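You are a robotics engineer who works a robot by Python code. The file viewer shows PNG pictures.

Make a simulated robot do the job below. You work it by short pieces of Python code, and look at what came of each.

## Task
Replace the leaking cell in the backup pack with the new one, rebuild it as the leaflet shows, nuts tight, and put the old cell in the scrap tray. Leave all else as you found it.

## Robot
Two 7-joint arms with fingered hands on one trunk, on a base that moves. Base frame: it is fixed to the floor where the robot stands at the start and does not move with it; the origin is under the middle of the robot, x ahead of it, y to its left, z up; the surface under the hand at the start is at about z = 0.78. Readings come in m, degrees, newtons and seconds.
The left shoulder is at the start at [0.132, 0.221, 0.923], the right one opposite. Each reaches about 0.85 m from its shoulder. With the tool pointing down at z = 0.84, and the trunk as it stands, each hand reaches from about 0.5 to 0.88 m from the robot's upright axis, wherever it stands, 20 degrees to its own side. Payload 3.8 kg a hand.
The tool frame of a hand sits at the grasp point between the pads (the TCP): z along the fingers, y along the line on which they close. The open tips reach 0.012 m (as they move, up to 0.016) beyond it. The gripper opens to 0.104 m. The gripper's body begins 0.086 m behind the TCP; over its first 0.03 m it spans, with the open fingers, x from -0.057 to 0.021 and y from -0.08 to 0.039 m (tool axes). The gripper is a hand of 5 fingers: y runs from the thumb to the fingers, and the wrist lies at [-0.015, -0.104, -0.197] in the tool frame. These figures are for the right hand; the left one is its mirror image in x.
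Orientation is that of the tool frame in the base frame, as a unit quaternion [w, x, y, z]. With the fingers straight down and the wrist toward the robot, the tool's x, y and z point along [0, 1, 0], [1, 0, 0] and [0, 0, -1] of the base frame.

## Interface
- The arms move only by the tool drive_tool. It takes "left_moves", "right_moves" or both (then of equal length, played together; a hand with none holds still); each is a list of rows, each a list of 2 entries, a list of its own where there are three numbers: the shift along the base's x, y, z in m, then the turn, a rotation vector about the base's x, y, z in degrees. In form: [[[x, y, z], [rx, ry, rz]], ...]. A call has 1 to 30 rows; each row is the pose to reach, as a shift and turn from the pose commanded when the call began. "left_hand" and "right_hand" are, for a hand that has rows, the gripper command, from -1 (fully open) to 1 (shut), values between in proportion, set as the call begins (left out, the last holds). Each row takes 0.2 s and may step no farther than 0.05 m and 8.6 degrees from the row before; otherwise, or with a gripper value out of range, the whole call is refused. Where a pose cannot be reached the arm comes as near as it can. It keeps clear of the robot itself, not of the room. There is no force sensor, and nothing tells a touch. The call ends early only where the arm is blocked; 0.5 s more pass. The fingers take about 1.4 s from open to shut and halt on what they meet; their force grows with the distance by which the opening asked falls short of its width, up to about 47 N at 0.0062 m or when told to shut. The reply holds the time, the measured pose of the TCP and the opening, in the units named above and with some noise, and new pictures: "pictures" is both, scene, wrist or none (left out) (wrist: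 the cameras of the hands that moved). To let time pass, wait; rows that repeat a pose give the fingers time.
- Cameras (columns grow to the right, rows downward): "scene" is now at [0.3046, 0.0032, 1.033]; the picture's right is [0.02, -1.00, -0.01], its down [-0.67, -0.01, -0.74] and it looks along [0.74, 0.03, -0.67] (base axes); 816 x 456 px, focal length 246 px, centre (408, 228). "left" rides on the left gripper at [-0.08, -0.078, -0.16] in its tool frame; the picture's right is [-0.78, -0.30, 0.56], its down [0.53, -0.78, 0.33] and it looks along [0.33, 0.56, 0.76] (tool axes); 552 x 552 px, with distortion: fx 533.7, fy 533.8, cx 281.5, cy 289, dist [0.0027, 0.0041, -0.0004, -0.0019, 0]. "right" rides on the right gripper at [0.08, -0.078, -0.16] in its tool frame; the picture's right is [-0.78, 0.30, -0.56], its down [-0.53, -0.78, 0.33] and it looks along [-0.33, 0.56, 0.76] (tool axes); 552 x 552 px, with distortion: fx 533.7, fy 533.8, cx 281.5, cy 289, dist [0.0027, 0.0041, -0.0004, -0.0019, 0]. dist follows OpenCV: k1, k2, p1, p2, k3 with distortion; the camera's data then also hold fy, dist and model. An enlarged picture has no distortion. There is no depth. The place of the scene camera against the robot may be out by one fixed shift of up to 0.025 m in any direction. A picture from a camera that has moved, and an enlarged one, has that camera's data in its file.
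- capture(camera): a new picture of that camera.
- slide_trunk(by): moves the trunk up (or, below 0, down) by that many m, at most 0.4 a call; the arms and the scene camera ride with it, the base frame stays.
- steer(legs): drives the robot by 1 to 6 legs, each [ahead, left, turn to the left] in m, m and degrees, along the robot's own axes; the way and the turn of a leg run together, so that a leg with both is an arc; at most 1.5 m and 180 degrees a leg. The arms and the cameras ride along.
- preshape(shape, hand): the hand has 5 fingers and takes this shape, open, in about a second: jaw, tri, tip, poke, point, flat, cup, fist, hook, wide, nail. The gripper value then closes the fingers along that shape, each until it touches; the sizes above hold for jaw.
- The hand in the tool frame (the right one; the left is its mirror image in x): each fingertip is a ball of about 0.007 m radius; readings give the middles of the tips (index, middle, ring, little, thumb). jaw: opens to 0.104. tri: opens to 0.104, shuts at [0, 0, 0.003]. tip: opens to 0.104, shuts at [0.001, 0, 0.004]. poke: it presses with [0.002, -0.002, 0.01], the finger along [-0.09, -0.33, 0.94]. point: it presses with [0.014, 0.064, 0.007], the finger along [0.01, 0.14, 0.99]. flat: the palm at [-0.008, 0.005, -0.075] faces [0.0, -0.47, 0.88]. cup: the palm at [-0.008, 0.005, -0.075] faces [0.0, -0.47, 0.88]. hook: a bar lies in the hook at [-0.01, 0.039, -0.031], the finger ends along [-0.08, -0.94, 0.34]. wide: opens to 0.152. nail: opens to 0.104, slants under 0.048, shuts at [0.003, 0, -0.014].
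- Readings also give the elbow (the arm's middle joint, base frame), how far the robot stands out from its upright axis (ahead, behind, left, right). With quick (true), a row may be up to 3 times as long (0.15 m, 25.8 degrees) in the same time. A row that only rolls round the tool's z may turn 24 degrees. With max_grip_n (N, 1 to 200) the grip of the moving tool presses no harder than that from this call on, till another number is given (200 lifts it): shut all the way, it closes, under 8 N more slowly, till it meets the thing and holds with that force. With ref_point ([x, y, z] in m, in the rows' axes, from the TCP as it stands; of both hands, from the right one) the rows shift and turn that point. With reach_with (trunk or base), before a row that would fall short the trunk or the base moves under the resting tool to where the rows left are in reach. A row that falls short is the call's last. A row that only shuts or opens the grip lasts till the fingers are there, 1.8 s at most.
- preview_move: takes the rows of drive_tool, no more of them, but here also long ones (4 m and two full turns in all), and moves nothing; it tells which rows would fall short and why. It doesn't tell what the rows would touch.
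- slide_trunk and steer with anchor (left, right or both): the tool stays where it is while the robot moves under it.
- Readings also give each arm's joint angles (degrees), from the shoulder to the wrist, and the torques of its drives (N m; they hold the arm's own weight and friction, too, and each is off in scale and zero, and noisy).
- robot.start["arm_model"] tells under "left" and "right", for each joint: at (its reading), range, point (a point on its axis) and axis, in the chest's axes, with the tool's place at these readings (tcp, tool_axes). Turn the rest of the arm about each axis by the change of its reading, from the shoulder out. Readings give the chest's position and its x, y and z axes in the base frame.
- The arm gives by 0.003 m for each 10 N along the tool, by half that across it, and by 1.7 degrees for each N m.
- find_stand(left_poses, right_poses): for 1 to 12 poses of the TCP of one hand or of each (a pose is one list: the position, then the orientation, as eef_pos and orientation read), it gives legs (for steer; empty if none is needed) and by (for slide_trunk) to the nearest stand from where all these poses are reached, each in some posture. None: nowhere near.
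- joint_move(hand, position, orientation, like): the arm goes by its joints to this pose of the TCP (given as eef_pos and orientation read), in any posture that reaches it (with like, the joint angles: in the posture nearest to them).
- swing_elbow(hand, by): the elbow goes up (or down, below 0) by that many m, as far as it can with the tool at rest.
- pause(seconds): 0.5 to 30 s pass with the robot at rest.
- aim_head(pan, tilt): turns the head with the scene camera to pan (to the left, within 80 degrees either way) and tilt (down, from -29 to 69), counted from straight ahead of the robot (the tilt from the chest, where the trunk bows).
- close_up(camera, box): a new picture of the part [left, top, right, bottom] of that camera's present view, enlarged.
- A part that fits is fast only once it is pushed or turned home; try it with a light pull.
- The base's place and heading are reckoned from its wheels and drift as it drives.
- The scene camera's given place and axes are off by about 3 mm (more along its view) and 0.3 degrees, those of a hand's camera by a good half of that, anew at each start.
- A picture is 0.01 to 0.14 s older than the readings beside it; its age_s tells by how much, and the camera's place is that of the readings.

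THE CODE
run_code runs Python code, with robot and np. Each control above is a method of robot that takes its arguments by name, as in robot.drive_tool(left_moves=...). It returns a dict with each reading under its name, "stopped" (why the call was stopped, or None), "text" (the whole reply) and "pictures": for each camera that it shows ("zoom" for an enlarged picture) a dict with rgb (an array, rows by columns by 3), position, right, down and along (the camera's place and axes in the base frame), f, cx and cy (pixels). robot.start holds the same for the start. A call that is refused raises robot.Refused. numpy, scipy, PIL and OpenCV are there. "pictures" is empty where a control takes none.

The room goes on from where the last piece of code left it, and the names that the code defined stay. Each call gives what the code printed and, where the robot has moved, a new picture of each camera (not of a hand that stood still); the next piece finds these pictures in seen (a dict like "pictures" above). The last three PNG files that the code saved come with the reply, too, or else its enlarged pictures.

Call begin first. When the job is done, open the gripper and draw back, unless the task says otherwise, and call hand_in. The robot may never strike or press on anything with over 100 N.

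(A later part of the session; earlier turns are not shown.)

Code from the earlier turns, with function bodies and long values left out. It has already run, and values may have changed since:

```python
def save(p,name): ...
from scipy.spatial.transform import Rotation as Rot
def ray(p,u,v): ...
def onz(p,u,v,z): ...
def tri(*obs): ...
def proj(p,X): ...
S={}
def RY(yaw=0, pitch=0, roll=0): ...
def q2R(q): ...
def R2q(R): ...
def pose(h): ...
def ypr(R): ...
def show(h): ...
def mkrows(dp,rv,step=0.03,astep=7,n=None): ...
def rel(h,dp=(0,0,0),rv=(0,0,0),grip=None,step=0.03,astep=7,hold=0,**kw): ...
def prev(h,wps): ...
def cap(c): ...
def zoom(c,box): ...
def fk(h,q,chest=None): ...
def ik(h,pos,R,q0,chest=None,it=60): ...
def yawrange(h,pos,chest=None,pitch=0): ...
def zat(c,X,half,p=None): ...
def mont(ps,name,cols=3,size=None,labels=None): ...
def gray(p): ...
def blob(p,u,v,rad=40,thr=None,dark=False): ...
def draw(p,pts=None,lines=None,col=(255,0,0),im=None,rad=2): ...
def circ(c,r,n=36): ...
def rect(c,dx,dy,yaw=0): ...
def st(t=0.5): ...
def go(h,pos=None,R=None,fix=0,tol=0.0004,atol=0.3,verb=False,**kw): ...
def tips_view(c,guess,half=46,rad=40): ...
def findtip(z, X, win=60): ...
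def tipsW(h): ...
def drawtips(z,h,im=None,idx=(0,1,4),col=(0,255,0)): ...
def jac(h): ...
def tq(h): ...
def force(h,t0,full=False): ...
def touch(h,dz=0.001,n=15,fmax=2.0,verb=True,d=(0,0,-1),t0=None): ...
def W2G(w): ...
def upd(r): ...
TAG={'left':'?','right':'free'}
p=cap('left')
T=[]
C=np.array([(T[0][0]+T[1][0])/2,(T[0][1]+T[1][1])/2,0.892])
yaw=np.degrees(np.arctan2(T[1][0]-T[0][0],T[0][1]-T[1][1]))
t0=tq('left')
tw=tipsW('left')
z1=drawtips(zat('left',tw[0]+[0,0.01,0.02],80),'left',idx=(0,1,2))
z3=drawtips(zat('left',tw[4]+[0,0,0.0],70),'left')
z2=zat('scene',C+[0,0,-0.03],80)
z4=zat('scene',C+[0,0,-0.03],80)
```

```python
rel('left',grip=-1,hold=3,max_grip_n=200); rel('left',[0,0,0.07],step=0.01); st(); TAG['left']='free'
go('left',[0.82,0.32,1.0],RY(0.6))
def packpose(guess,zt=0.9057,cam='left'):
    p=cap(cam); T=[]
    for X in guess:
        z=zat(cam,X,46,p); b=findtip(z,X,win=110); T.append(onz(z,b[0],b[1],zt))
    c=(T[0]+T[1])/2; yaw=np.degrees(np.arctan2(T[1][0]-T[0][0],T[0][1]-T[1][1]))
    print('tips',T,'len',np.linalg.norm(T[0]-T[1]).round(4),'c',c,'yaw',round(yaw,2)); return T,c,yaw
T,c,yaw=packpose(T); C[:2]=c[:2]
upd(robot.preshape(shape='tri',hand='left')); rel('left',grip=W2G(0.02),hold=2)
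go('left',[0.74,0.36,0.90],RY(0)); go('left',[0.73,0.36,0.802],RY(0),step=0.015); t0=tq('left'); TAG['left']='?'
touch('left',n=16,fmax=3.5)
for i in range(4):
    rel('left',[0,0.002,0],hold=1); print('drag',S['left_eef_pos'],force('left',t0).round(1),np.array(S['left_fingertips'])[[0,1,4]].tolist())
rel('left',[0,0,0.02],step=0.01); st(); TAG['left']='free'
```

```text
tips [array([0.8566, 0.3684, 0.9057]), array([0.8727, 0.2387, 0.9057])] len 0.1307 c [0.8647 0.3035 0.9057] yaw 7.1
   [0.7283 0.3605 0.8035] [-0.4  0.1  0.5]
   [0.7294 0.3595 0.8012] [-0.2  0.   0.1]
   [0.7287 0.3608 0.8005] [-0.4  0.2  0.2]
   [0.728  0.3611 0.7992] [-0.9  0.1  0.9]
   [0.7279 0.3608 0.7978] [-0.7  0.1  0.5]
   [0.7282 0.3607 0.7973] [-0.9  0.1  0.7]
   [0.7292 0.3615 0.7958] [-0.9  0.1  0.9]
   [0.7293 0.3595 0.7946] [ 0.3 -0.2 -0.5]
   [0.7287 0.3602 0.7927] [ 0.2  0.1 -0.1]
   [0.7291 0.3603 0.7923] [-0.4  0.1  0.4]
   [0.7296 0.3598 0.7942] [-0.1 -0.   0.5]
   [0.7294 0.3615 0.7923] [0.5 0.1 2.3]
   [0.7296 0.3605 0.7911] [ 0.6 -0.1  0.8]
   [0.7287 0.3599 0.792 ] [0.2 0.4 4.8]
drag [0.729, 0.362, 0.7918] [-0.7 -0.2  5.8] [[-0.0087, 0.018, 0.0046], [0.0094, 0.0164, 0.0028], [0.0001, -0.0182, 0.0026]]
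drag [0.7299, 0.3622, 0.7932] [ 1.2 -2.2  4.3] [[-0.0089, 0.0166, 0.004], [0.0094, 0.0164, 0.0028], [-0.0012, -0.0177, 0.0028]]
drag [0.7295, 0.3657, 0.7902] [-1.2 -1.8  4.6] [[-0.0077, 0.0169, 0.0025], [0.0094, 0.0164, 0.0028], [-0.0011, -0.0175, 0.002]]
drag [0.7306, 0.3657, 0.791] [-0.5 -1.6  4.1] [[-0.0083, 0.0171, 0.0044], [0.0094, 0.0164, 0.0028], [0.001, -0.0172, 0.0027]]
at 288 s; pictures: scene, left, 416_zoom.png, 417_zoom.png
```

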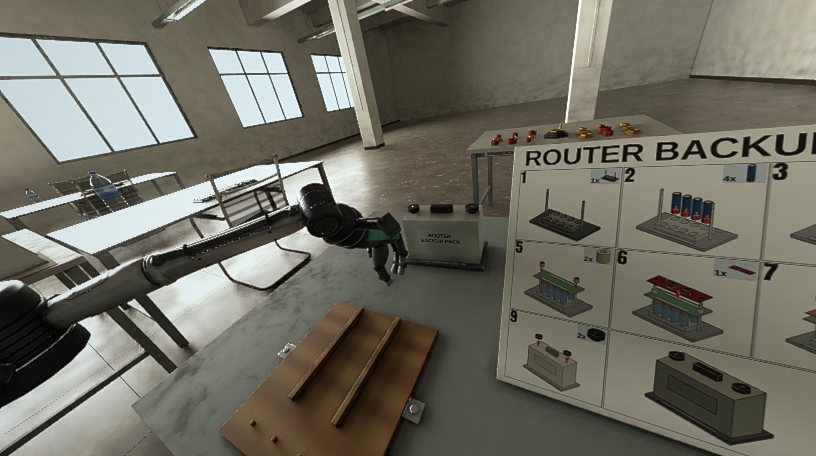

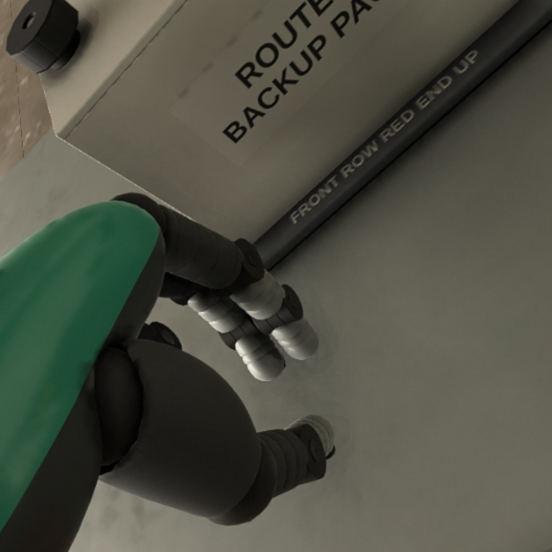

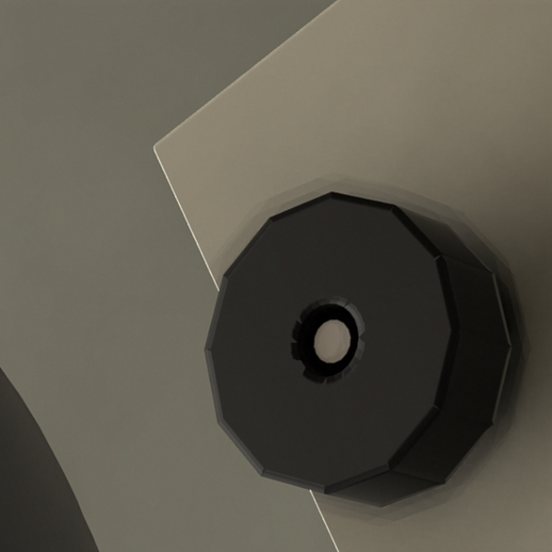

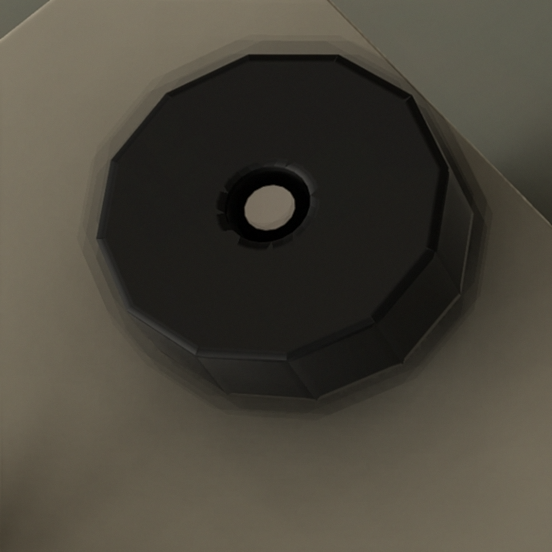

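```python
go('left',[0.73,0.34,0.96],RY(0))
upd(robot.preshape(shape='poke',hand='left')); print(S['left_fingertips'])
Rp=Rot.from_euler('z',yaw,degrees=True)
X=C+Rp.apply([-0.024,0.0,0])
go('left',[X[0],X[1],0.93],RY(yaw)); go('left',[X[0],X[1],0.908],RY(yaw),step=0.008); t0=tq('left'); TAG['left']='?'
mont([zat('scene',C+[0,0,0.01],80)],'a.png')
touch('left',n=12,fmax=4.5)
for i in range(4):
    rel('left',[0,0.002,0],hold=1); print('drag',S['left_eef_pos'],force('left',t0).round(1),np.array(S['left_fingertips'])[[0]].tolist())
mont([zat('scene',C+[0,0,0.01],80)],'b.png')
rel('left',[0,0,0.03],step=0.01); st(); TAG['left']='free'
```

```text
[[-0.0009, 0.0049, 0.0051], [0.0098, -0.0041, -0.0431], [0.0248, -0.0068, -0.0497], [0.0378, -0.008, -0.057], [-0.0118, 0.0013, -0.0379]]
   [0.8396 0.3006 0.909 ] [-0.  0.  0.]
   [0.8399 0.3007 0.9085] [-0.6 -0.   0.5]
   [0.84   0.3015 0.9069] [-0.1 -0.   0.1]
   [0.84   0.3005 0.907 ] [-0.9 -0.1  0.5]
   [0.8382 0.2994 0.9051] [-0.4  0.1  0.2]
   [0.8383 0.3013 0.9044] [ 0.1  0.  -0.1]
   [0.8386 0.3004 0.9037] [0.3 0.2 0.7]
   [0.8386 0.3005 0.9037] [0.4 0.1 0.8]
   [0.8389 0.3006 0.9035] [0.6 0.4 2.7]
   [0.839  0.3006 0.9033] [0.8 0.4 4.5]
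   [0.8382 0.3002 0.9032] [1.1 1.  6.2]
drag [0.8398, 0.302, 0.9033] [ 1.3 -0.   6.3] [[-0.002, 0.0, 0.0024]]
drag [0.8397, 0.3057, 0.9031] [1.3 0.2 7.7] [[-0.002, 0.0, 0.0024]]
drag [0.8399, 0.3068, 0.9036] [1.5 0.2 7.6] [[-0.002, 0.0, 0.0024]]
drag [0.8401, 0.3084, 0.9037] [1.7 0.5 9.2] [[-0.002, 0.0, 0.0024]]
at 307 s; pictures: scene, left, a.png, b.png
```

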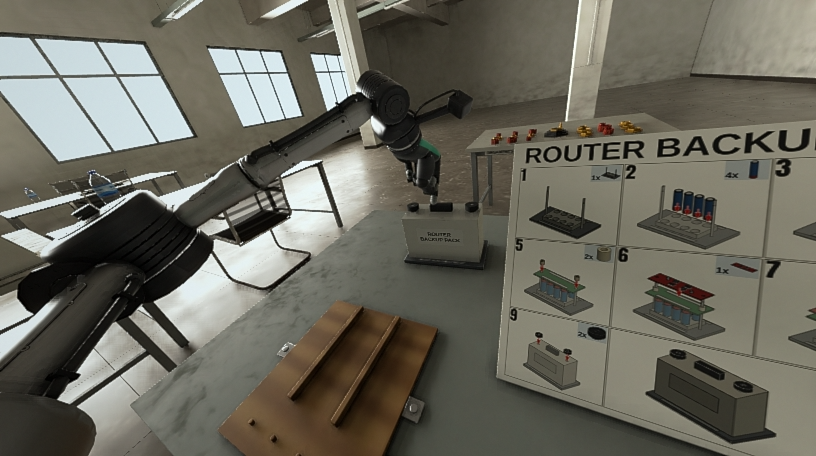

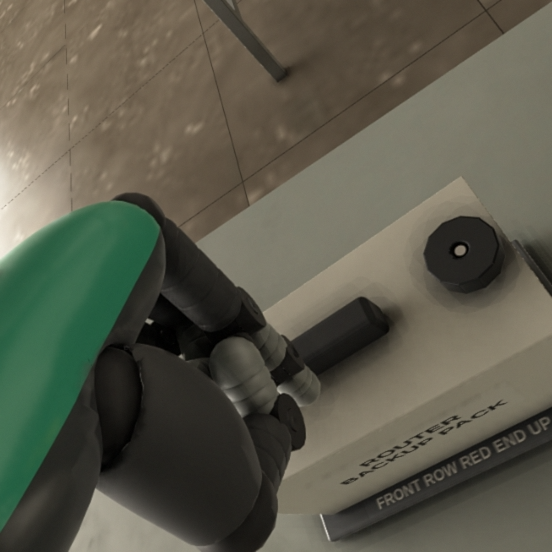

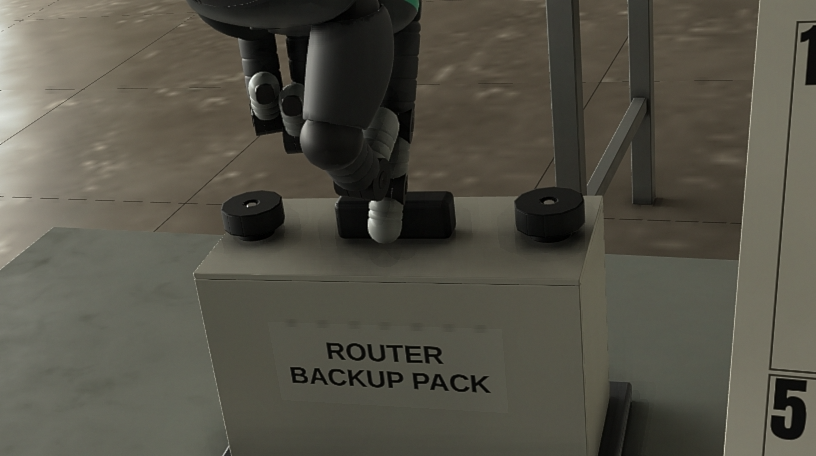

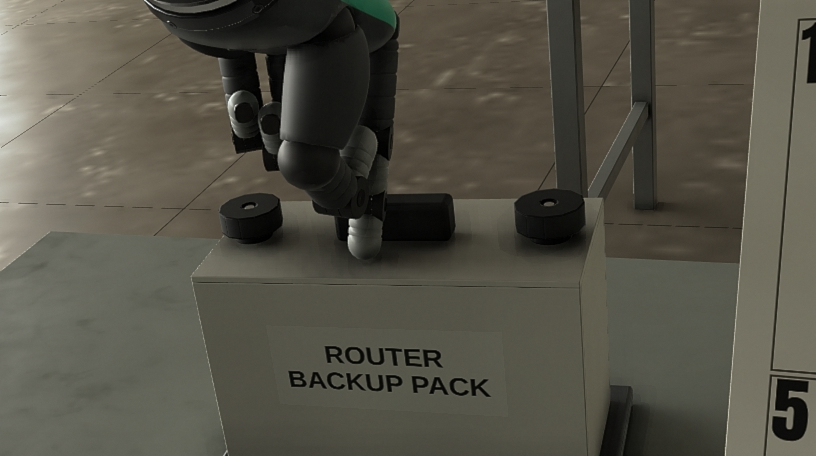

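```python
upd(robot.preshape(shape='tri',hand='left')); rel('left',grip=-1,hold=2)
go('left',[0.82,0.32,1.0],RY(0.6)); T,c,yaw=packpose(T); C[:2]=c[:2]
rel('left',grip=W2G(0.040),hold=2)
N=T[0].copy()
go('left',[N[0],N[1],0.925],RY(yaw),fix=1); go('left',[N[0],N[1],0.9072],RY(yaw),step=0.004,fix=2); show('left'); t0=tq('left'); TAG['left']='?'
ims=[]
for w in(0.034,0.030,0.026,0.022,0.018):
    r=rel('left',grip=W2G(w),hold=2,max_grip_n=20); st(); F=force('left',t0)
    print(w,S['left_width'],S['left_eef_pos'],np.array(S['left_fingertips'])[[0,1,4,2]].tolist(),F.round(1))
    ims.append(drawtips(zat('left',N+[0,0,-0.004],90),'left'))
    if F[2]>5: break
mont(ims,'a.png')
```

```text
tips [array([0.856 , 0.3681, 0.9057]), array([0.8723, 0.2392, 0.9057])] len 0.1299 c [0.8641 0.3036 0.9057] yaw 7.17
left pos [0.8566 0.3693 0.9066] ypr [ 7.5  0.2 -0.3] w 0.0397 tri q [122.5, 55.2, -85.8, 82.3, 73.4, -73.8, 36.1] elbow [0.4535, 0.4936, 1.0181]
0.034 0.0346 [0.8567, 0.3692, 0.9067] [[-0.0093, 0.0237, 0.0036], [0.0097, 0.0238, 0.0042], [0.0002, -0.0243, 0.0033], [0.025, -0.0075, -0.0547]] [-0.1  0.1  0.2]
0.03 0.0273 [0.8567, 0.3692, 0.9067] [[-0.0087, 0.0217, 0.0034], [0.0085, 0.0222, 0.004], [-0.0003, -0.0231, 0.0023], [0.025, -0.0075, -0.0547]] [-0.1  0.1  0.1]
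0.026 0.0243 [0.8566, 0.3692, 0.9067] [[-0.008, 0.0203, 0.0041], [0.0097, 0.0198, 0.0039], [0.0, -0.0213, 0.004], [0.025, -0.0075, -0.0547]] [-0.3  0.   0. ]
0.022 0.0249 [0.8551, 0.368, 0.905] [[-0.0088, 0.0176, 0.0028], [0.01, 0.0175, 0.003], [0.0002, -0.0205, 0.0032], [0.0247, -0.0064, -0.0608]] [-2.1  0.  -0.5]
0.018 0.0192 [0.8548, 0.3683, 0.9053] [[-0.0089, 0.0168, 0.0038], [0.0082, 0.0162, 0.0034], [-0.0005, -0.019, 0.0028], [0.025, -0.0044, -0.0654]] [-2.8  0.7  0.2]
at 330 s; pictures: scene, left, a.png
```

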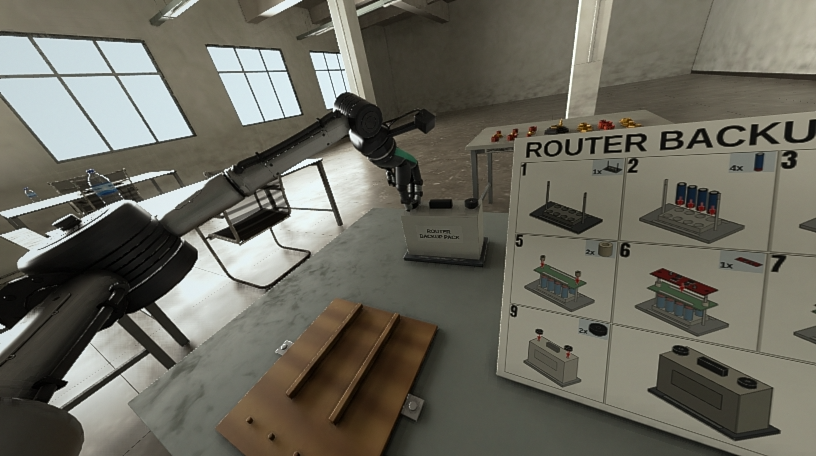

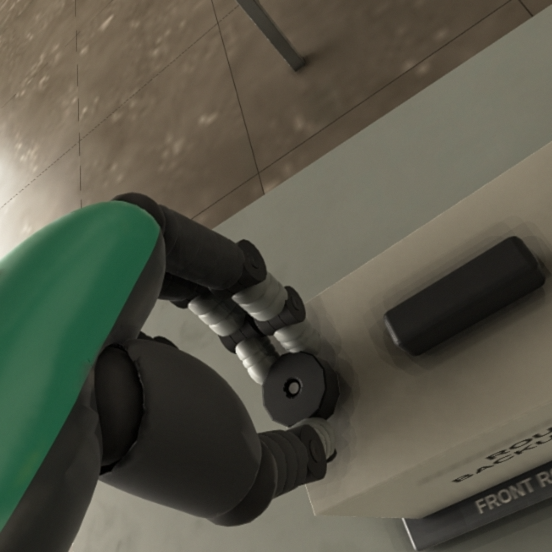

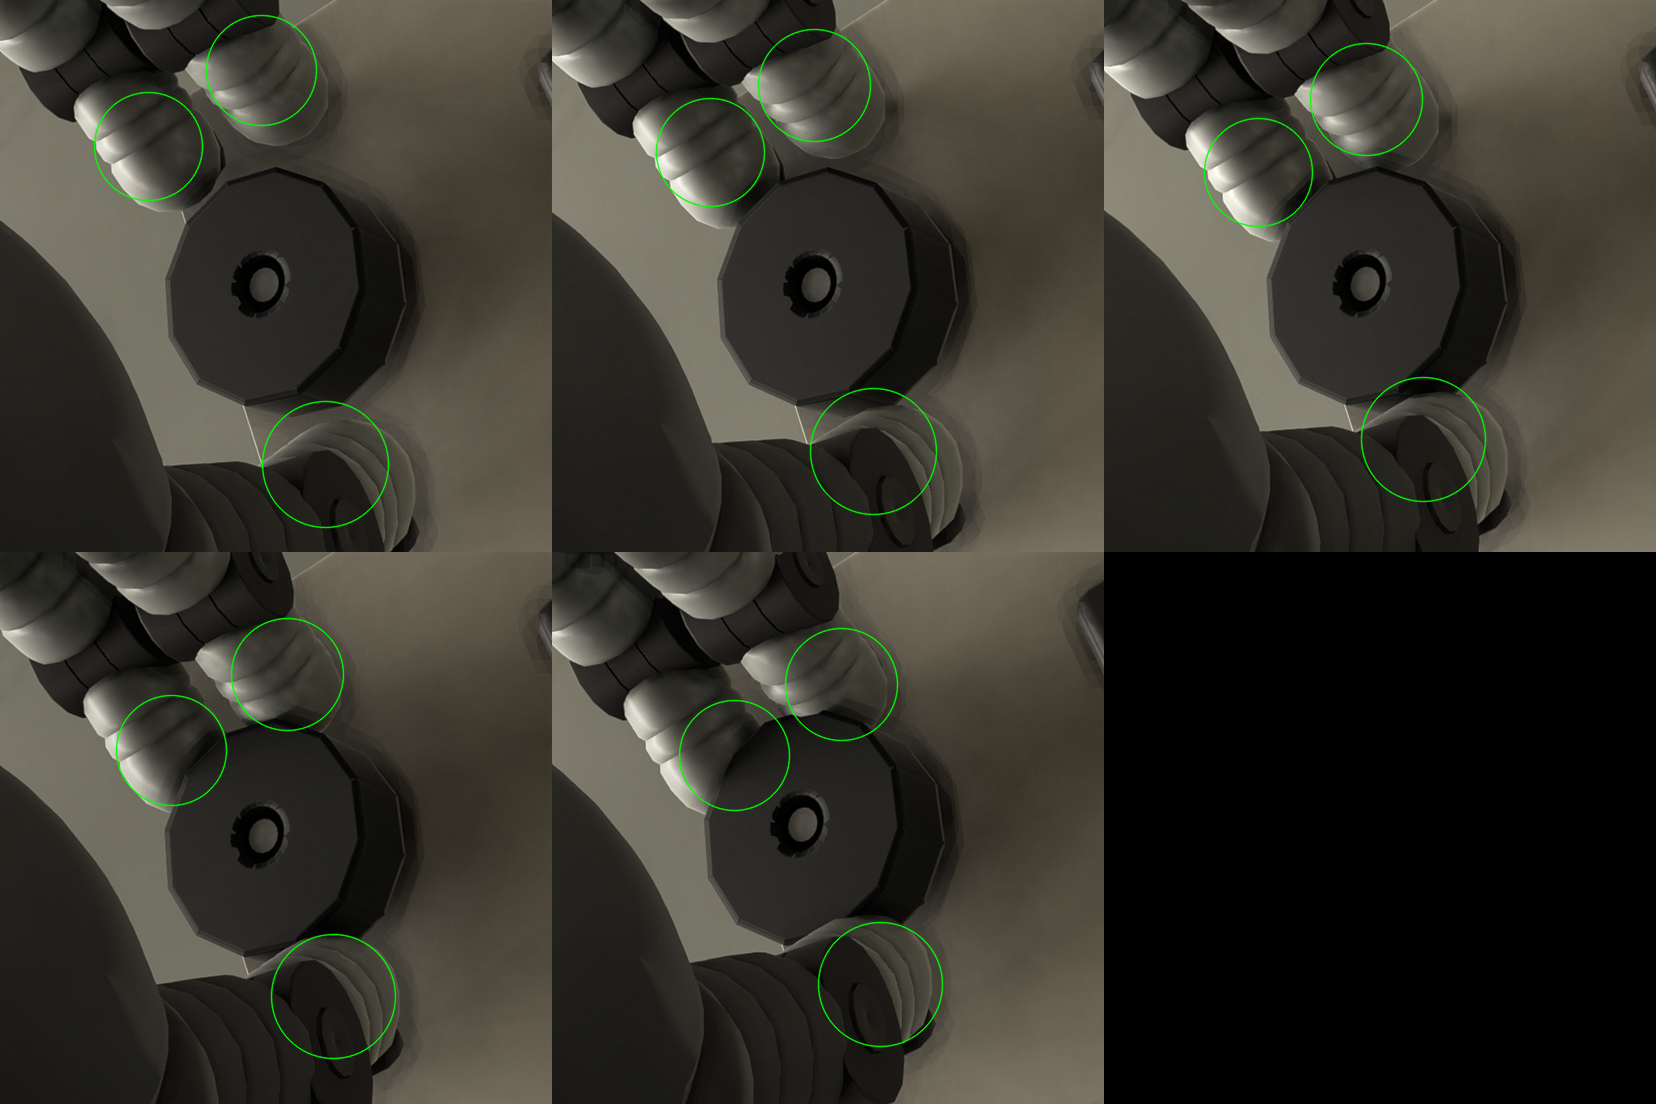

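```python
for i in range(3):
    rel('left',[0,0,0.0015],hold=1); print(S['left_eef_pos'],S['left_width'],np.array(S['left_fingertips'])[[0,1,4,2]].tolist(),force('left',t0).round(1))
st(1.5); print(S['left_eef_pos'],S['left_width'],force('left',t0).round(1))
z1=drawtips(zat('left',N+[0,0,-0.004],90),'left'); z2=zat('scene',C+[0,0,-0.045],90)
rel('left',[0,0,-0.0045],step=0.0015); st(); print(S['left_eef_pos'],S['left_width'],force('left',t0).round(1))
mont([z1,z2],'a.png')
```

```text
[0.855, 0.3695, 0.9071] 0.0197 [[-0.0089, 0.0168, 0.0038], [0.0082, 0.0162, 0.0034], [-0.0005, -0.019, 0.0028], [0.025, -0.0044, -0.0654]] [-1.5  0.4 -0.9]
[0.8552, 0.3693, 0.9076] 0.0195 [[-0.0082, 0.0158, 0.0039], [0.0082, 0.0162, 0.0034], [-0.0005, -0.019, 0.0028], [0.025, -0.0044, -0.0654]] [-2.7  1.  -3.7]
[0.8561, 0.368, 0.9086] 0.0189 [[-0.0087, 0.0169, 0.0044], [0.0088, 0.0164, 0.0042], [-0.0012, -0.0188, 0.0026], [0.025, -0.0044, -0.0654]] [-2.5  0.3 -5.5]
[0.8541, 0.369, 0.9092] 0.019 [-2.4  0.3 -3.4]
[0.855, 0.3682, 0.9076] 0.0198 [-2.   1.3  3.3]
at 336 s; pictures: scene, a.png
```

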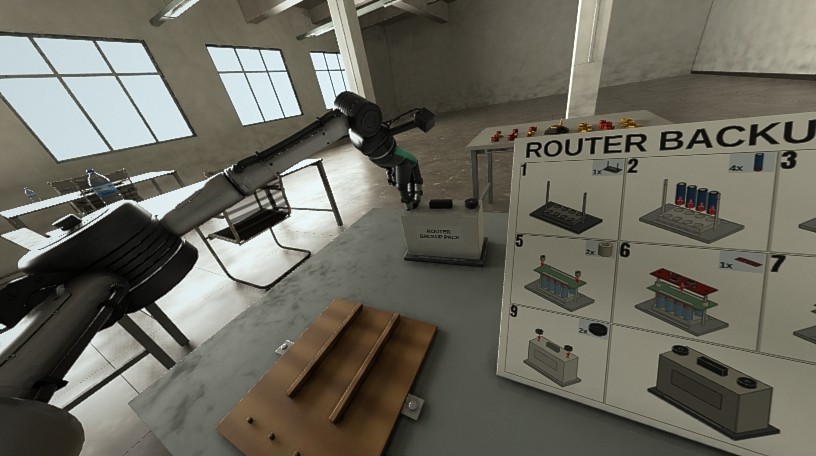

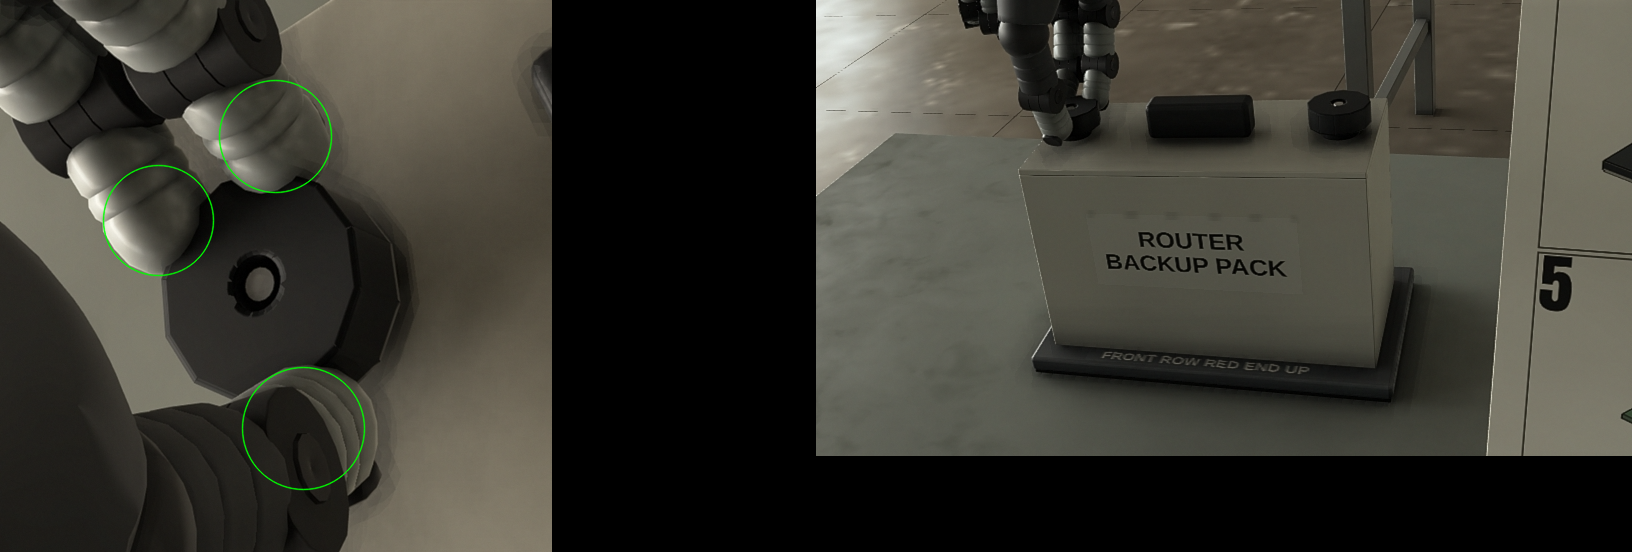

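```python
rel('left',grip=W2G(0.040),hold=2); st()
def nutpos(X,zt,cam='left',win=110):
    z=zat(cam,X,46); b=findtip(z,X,win=win); return onz(z,b[0],b[1],zt),z
N,z=nutpos(N,0.9057); print(N)
go('left',[N[0],N[1],0.9062],RY(7),step=0.004,fix=2); show('left'); t0=tq('left')
rel('left',grip=W2G(0.030),hold=1); rel('left',grip=W2G(0.020),hold=3,max_grip_n=15); st()
print(S['left_width'],S['left_eef_pos'],np.array(S['left_fingertips'])[[0,1,4,2]].tolist(),force('left',t0,True).round(2))
ims=[zat('left',N+[0,0,-0.004],110)]; im2=[zat('scene',C+[0,0,-0.045],90)]
for i in range(2):
    rel('left',rv=[0,0,10],astep=3); st()
    print(S['left_width'],S['left_eef_pos'],ypr(pose('left')[1]).round(1),np.array(S['left_fingertips'])[[0,1,4,2]].tolist(),force('left',t0,True).round(2))
    ims.append(zat('left',N+[0,0,-0.004],110)); im2.append(zat('scene',C+[0,0,-0.045],90))
mont(ims,'a.png'); mont(im2,'b.png',cols=2)
```

```text
[0.8544 0.3681 0.9057]
left pos [0.8556 0.369  0.9063] ypr [ 7.   0.2 -0.3] w 0.0405 tri q [122.2, 55.3, -85.3, 82.2, 73.6, -73.8, 35.4] elbow [0.4531, 0.4962, 1.0174]
0.0214 [0.8546, 0.3689, 0.9064] [[-0.0087, 0.0169, 0.0027], [0.0095, 0.0159, 0.003], [0.001, -0.0178, 0.0012], [0.0251, -0.0056, -0.065]] [-3.96  1.03 -1.24 -0.2  -0.38 -0.12]
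0.0224 [0.8554, 0.3683, 0.9061] [16.7  0.2 -0.4] [[-0.0094, 0.0161, 0.0024], [0.0086, 0.0161, 0.0028], [-0.0007, -0.0191, 0.0024], [0.0253, -0.0039, -0.0655]] [-2.24  0.11  0.62 -0.2   0.44 -0.19]
0.0216 [0.8558, 0.368, 0.9063] [26.7  0.3 -0.2] [[-0.0082, 0.0147, 0.0029], [0.0086, 0.0161, 0.0028], [0.0001, -0.0193, 0.0023], [0.0253, -0.0039, -0.0655]] [-6.68  0.79 -0.43 -0.47 -0.78 -0.45]
at 348 s; pictures: scene, left, a.png, b.png
```

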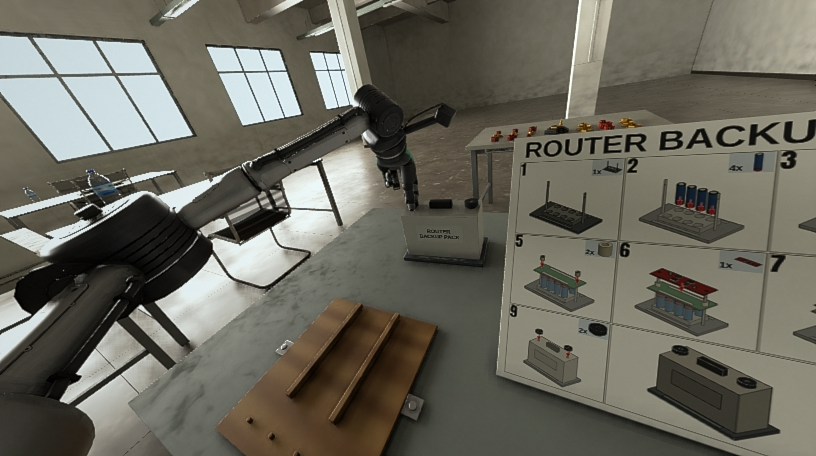

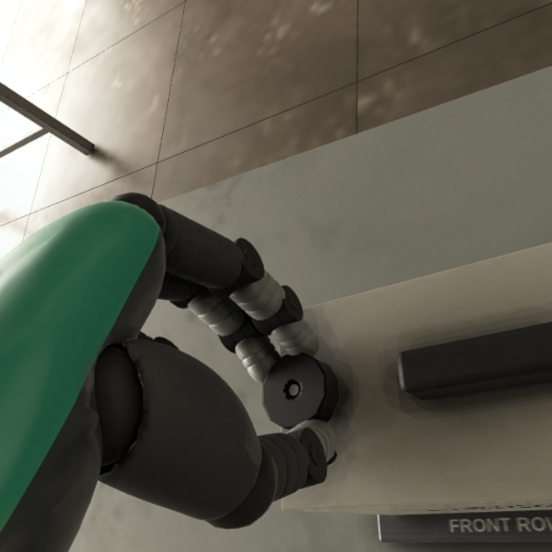

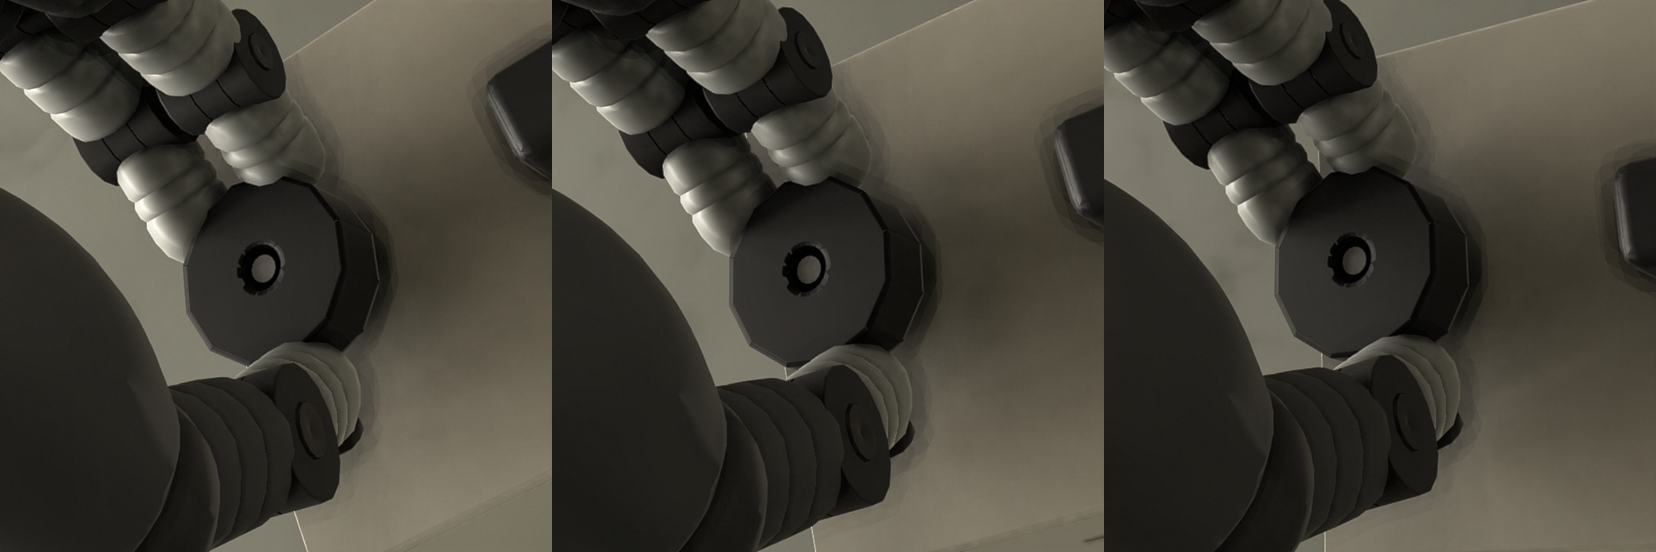

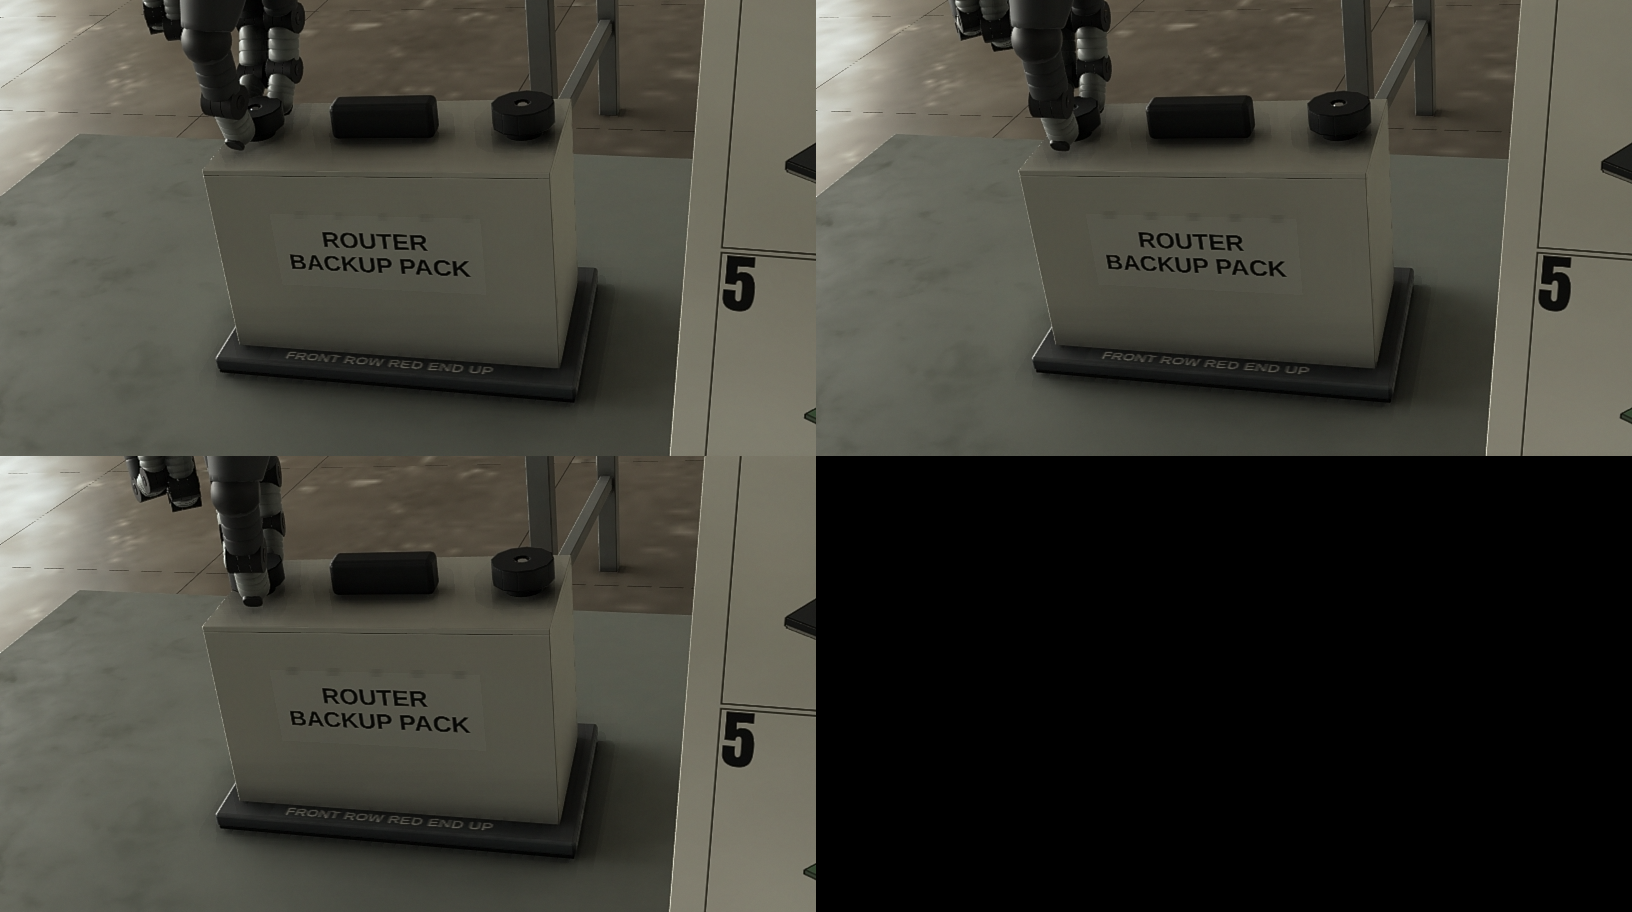

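```python
rel('left',grip=W2G(0.042),hold=2); rel('left',[0,0,0.04],step=0.015); st(); TAG['left']='free'
TURN={'L':20,'R':0}
def chest_at(z,base=(0,0,0)):
    zs=[0.90,0.94,1.0064,1.10,1.2,1.317]; xs=[0.118,0.096,0.066,0.033,0.002,-0.025]; ps=[30,25.8,19.6,13,7,0.8]
    x=np.interp(z,zs,xs); p=np.interp(z,zs,ps); Rz=Rot.from_euler('z',base[2],degrees=True)
    return np.array([base[0],base[1],0])+Rz.apply([x,0,z]), (Rz*Rot.from_euler('y',p,degrees=True)).as_matrix()
qL=[125,55,-80,85,75,-75,35]
for cz in(0.94,1.0,1.1,1.2):
    ch=chest_at(cz); print('chest z',cz)
    for z in(0.82,0.91,1.03):
        row=[]
        for x in(0.3,0.35,0.4,0.45,0.5,0.55,0.6,0.65,0.7,0.75,0.8):
            q,ok=ik('left',np.array([x,0.2,z]),RY(0),qL,ch,120); row.append(f'{x}:{int(q[5])}/{int(q[3])}' if ok else f'{x}:--')
        print('  z',z,' '.join(row))
```

```text
chest z 0.94
  z 0.82 0.3:-- 0.35:-- 0.4:-- 0.45:-- 0.5:-84/137 0.55:-82/127 0.6:-80/116 0.65:-77/105 0.7:-74/92 0.75:-71/77 0.8:-68/57
  z 0.91 0.3:-- 0.35:-- 0.4:-- 0.45:-96/137 0.5:-94/129 0.55:-91/119 0.6:-88/109 0.65:-85/97 0.7:-82/84 0.75:-79/68 0.8:-75/46
  z 1.03 0.3:-114/131 0.35:-115/128 0.4:-112/123 0.45:-109/117 0.5:-106/110 0.55:-103/101 0.6:-99/91 0.65:-96/79 0.7:-92/65 0.75:-88/44 0.8:--
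chest z 1.0
  z 0.82 0.3:-- 0.35:-- 0.4:-- 0.45:-- 0.5:-76/135 0.55:-74/124 0.6:-71/113 0.65:-68/101 0.7:-66/87 0.75:-63/70 0.8:-60/48
  z 0.91 0.3:-- 0.35:-- 0.4:-- 0.45:-87/140 0.5:-85/130 0.55:-83/120 0.6:-80/109 0.65:-77/97 0.7:-74/82 0.75:-71/65 0.8:-68/40
  z 1.03 0.3:-108/142 0.35:-106/138 0.4:-103/132 0.45:-100/125 0.5:-97/116 0.55:-94/107 0.6:-91/96 0.65:-88/83 0.7:-85/68 0.75:-81/47 0.8:--
chest z 1.1
  z 0.82 0.3:-- 0.35:-- 0.4:-- 0.45:-67/137 0.5:-64/126 0.55:-61/115 0.6:-58/103 0.65:-55/90 0.7:-52/74 0.75:-50/54 0.8:--
  z 0.91 0.3:-- 0.35:-- 0.4:-- 0.45:-75/139 0.5:-72/128 0.55:-70/117 0.6:-67/105 0.65:-64/91 0.7:-61/76 0.75:-58/56 0.8:--
  z 1.03 0.3:-- 0.35:-- 0.4:-89/141 0.45:-87/132 0.5:-84/122 0.55:-81/111 0.6:-78/99 0.65:-75/86 0.7:-72/70 0.75:-69/48 0.8:--
chest z 1.2
  z 0.82 0.3:-- 0.35:-63/139 0.4:-60/131 0.45:-56/122 0.5:-53/112 0.55:-49/100 0.6:-46/87 0.65:-42/72 0.7:-39/52 0.75:-- 0.8:--
  z 0.91 0.3:-- 0.35:-- 0.4:-66/140 0.45:-63/130 0.5:-60/119 0.55:-57/107 0.6:-54/95 0.65:-51/80 0.7:-48/62 0.75:-46/33 0.8:--
  z 1.03 0.3:-- 0.35:-- 0.4:-77/142 0.45:-74/132 0.5:-71/121 0.55:-69/109 0.6:-66/97 0.65:-63/82 0.7:-60/64 0.75:-57/38 0.8:--
at 351 s; pictures: scene, left
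```

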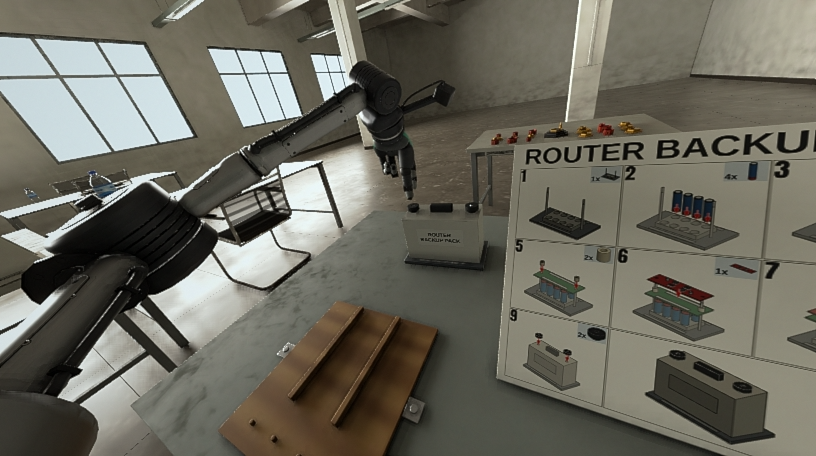

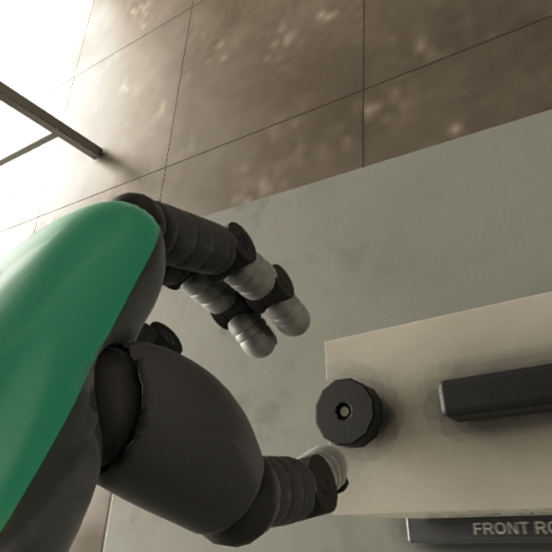

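```python
print(prev('right',[([0.52,-0.42,1.10],RY(40)),([0.52,-0.36,1.0],RY(100)),([0.52,-0.34,0.98],RY(150))]))
go('right',[0.52,-0.42,1.10],RY(40)); go('right',[0.52,-0.36,1.0],RY(100)); go('right',[0.50,-0.36,1.0],RY(150)); show('right')
Pr=cap('right')
```

```text
right hand would fall short: row 1, 2, 3 (row 1: joint 6, 7 at its end (1 is at the shoulder); short by 0.117 m and 24.0 degrees; another posture of the arm reaches the last pose; with reach_with the robot looks for a place from which the rows are in reach)
right fingertips at the last pose, as now bent (base frame): [[0.467, -0.316, 0.978], [0.474, -0.301, 0.977], [0.483, -0.286, 0.981], [0.492, -0.274, 1.0], [0.571, -0.37, 0.979]]
right pos [ 0.6015 -0.3462  1.1409] ypr [15.9 -0.   0.3] w 0.1039 jaw q [139.2, 71.4, -55.0, 88.8, -82.9, 114.6, -172.6] elbow [0.359, -0.4402, 1.0456]
at 355 s; pictures: scene, right
```

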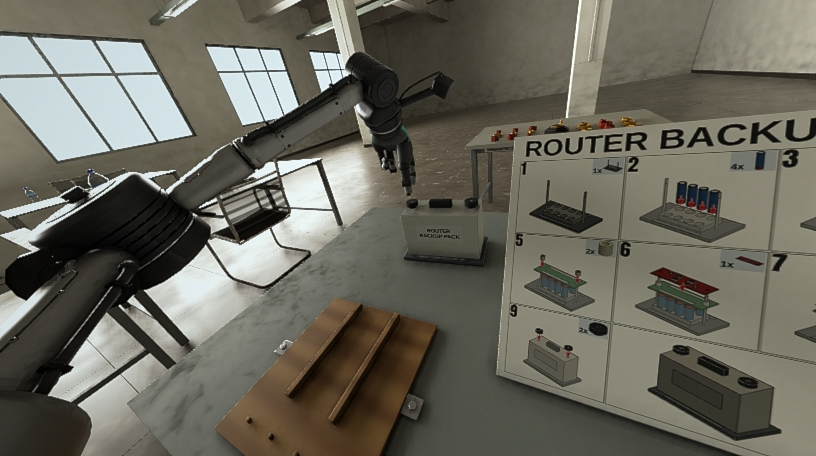

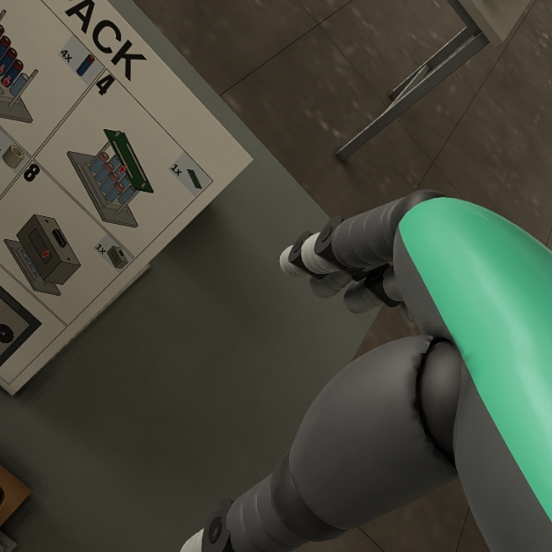

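```python
_go=go
def go(h,pos=None,R=None,chk=0.008,**kw):
    p,Rc=pose(h); pos=p if pos is None else np.array(pos,float); R=Rc if R is None else R
    r=_go(h,pos,R,**kw); p,Rc=pose(h)
    e=np.linalg.norm(pos-p); a=np.degrees((R*Rc.inv()).magnitude())
    if chk and (e>chk or a>3):
        show(h); raise RuntimeError(f'fell short {e:.4f} m {a:.1f} deg: '+r['text'][:300])
    return r
go('right',[0.55,-0.50,1.15],RY(-20)); go('right',[0.45,-0.62,1.15],RY(-45)); show('right')
q=list(S['right_joint angles']); like=[q[0],q[1],q[2],q[3],q[4]+180,-q[5],q[6]+180]
print(like)
try:
    r=upd(robot.joint_move(hand='right',position=[0.45,-0.62,1.13],orientation=R2q(RY(-30)),like=like)); st(); show('right')
except robot.Refused as e: print(e)
print(prev('right',[([0.50,-0.55,1.05],RY(30)),([0.52,-0.42,1.0],RY(100)),([0.50,-0.38,0.98],RY(150))]))
```

```text
right pos [ 0.566  -0.4464  1.1453] ypr [-7.9  0.3  0.2] w 0.1039 jaw q [165.3, 79.8, -82.4, 86.1, -93.3, 115.7, -168.9] elbow [0.3064, -0.4522, 1.0505]
Traceback (most recent call last):
  File "code39", line 10, in <module>
    go('right',[0.55,-0.50,1.15],RY(-20)); go('right',[0.45,-0.62,1.15],RY(-45)); show('right')
    ~~^^^^^^^^^^^^^^^^^^^^^^^^^^^^^^^^^^^
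  File "code39", line 8, in go
    show(h); raise RuntimeError(f'fell short {e:.4f} m {a:.1f} deg: '+r['text'][:300])
             ^^^^^^^^^^^^^^^^^^^^^^^^^^^^^^^^^^^^^^^^^^^^^^^^^^^^^^^^^^^^^^^^^^^^^^^^^
RuntimeError: fell short 0.0561 m 12.1 deg: clock: 356.6
left_eef_pos: [0.856, 0.368, 0.9457]
left_orientation: [0.002, 0.525, 0.851, 0.0]
left_width: 0.0425
left_shape: tri
left_fingertips: [[-0.0076, 0.028, 0.0039], [0.0087, 0.0277, 0.0045], [0.0247, -0.0062, -0.0554], [0.0374, -0.0087, -0.0628], [0.0005, -0.0287, 0.0024]]
left_joint angles
at 357 s; pictures: scene, right
```

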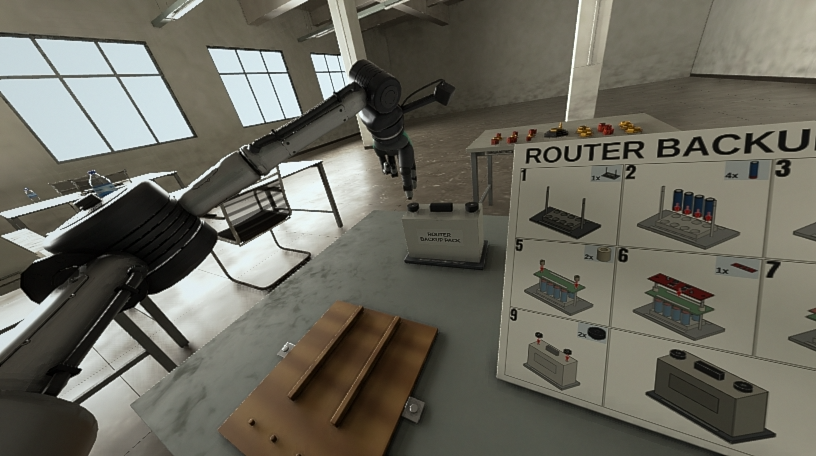

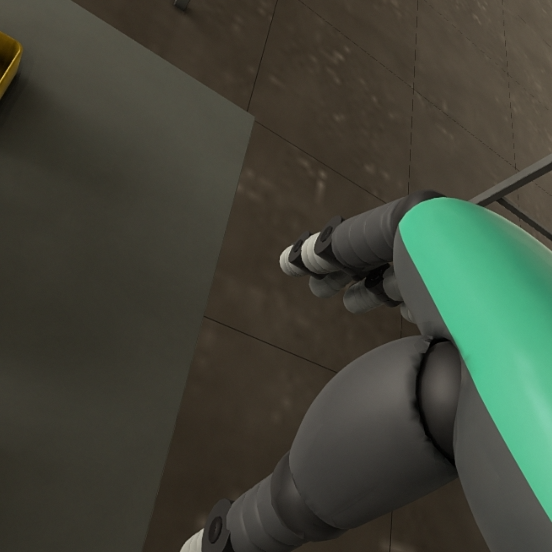

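```python
q=np.array(S['right_joint angles']); like=np.array([q[0]-25,q[1],q[2]+15,q[3],q[4]+180,-q[5]+10,q[6]+180])
tp=np.array([0.50,-0.60,1.08]); q2,ok=ik('right',tp,RY(-20),like,None,200); print(q2.round(0),ok)
for s in np.linspace(0,1,9):
    p,Rm,pts,_=fk('right',q+(q2-q)*s); print(round(s,2),p,(p+Rm@[0.08,-0.078,-0.16]).round(3))
try:
    r=upd(robot.joint_move(hand='right',position=tp.tolist(),orientation=R2q(RY(-20)),like=q2.tolist())); st(); show('right')
except robot.Refused as e: print(e)
print(prev('right',[([0.50,-0.55,1.05],RY(30)),([0.52,-0.42,1.0],RY(100)),([0.50,-0.38,0.98],RY(150))]))
```

```text
[ 146.   93.  -62.   78.   71. -114.   -7.] True
0.0 [ 0.5657 -0.446   1.1449] [ 0.499 -0.357  1.305]
0.12 [ 0.6249 -0.3663  1.2271] [ 0.489 -0.371  1.367]
0.25 [ 0.6109 -0.3318  1.3619] [ 0.456 -0.436  1.42 ]
0.38 [ 0.5528 -0.3972  1.4839] [ 0.433 -0.536  1.417]
0.5 [ 0.504  -0.5426  1.5216] [ 0.442 -0.614  1.351]
0.62 [ 0.4981 -0.6863  1.4497] [ 0.469 -0.625  1.267]
0.75 [ 0.5235 -0.7469  1.3068] [ 0.485 -0.578  1.216]
0.88 [ 0.5368 -0.7028  1.165 ] [ 0.477 -0.524  1.216]
1.0 [ 0.5    -0.5999  1.08  ] [ 0.454 -0.498  1.24 ]
right pos [ 0.5013 -0.5995  1.0802] ypr [-20.2  -0.    0.2] w 0.104 jaw q [121.9, 93.3, -37.6, 76.8, 72.4, -113.3, -6.1] elbow [0.2621, -0.4625, 0.9987]
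every row is in reach
right fingertips at the last pose, as now bent (base frame): [[0.445, -0.357, 0.977], [0.453, -0.342, 0.976], [0.461, -0.326, 0.98], [0.471, -0.315, 0.999], [0.55, -0.41, 0.978]]
at 365 s; pictures: scene, right
```

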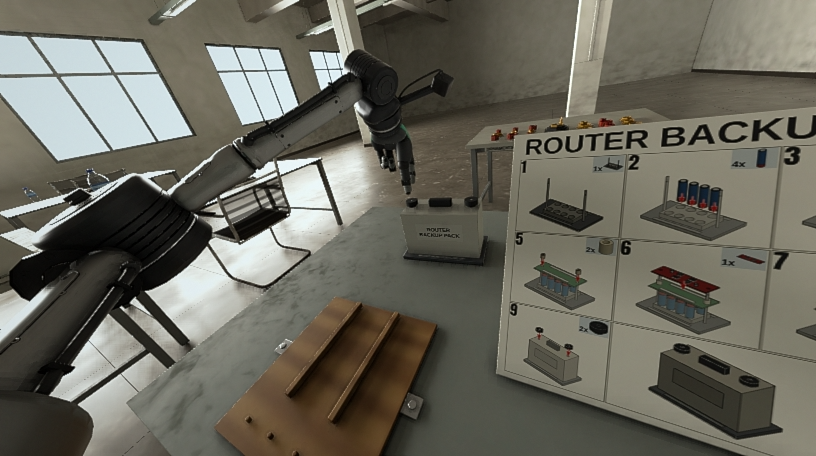

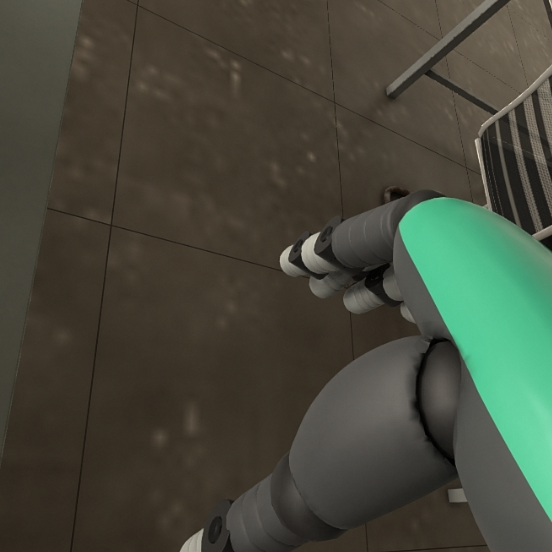

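```python
go('right',[0.50,-0.55,1.05],RY(30)); go('right',[0.52,-0.42,1.0],RY(100)); go('right',[0.48,-0.38,0.98],RY(135)); show('right')
Pr=cap('right'); print(Pr['position'],Pr['along'])
L=[[[x,-0.3,0.78],[x,0.4,0.78]] for x in(0.30,0.35,0.40)]
mont([draw(Pr,lines=L)],'a.png')
```

```text
right pos [ 0.4801 -0.3814  0.9812] ypr [134.8  -0.2   0.1] w 0.104 jaw q [36.8, 131.6, -16.8, 98.7, 155.2, -115.2, -134.1] elbow [0.2386, -0.395, 1.1705]
[ 0.4769 -0.4928  1.1404] [-0.1505  0.6264 -0.7648]
at 372 s; pictures: scene, right, a.png
```

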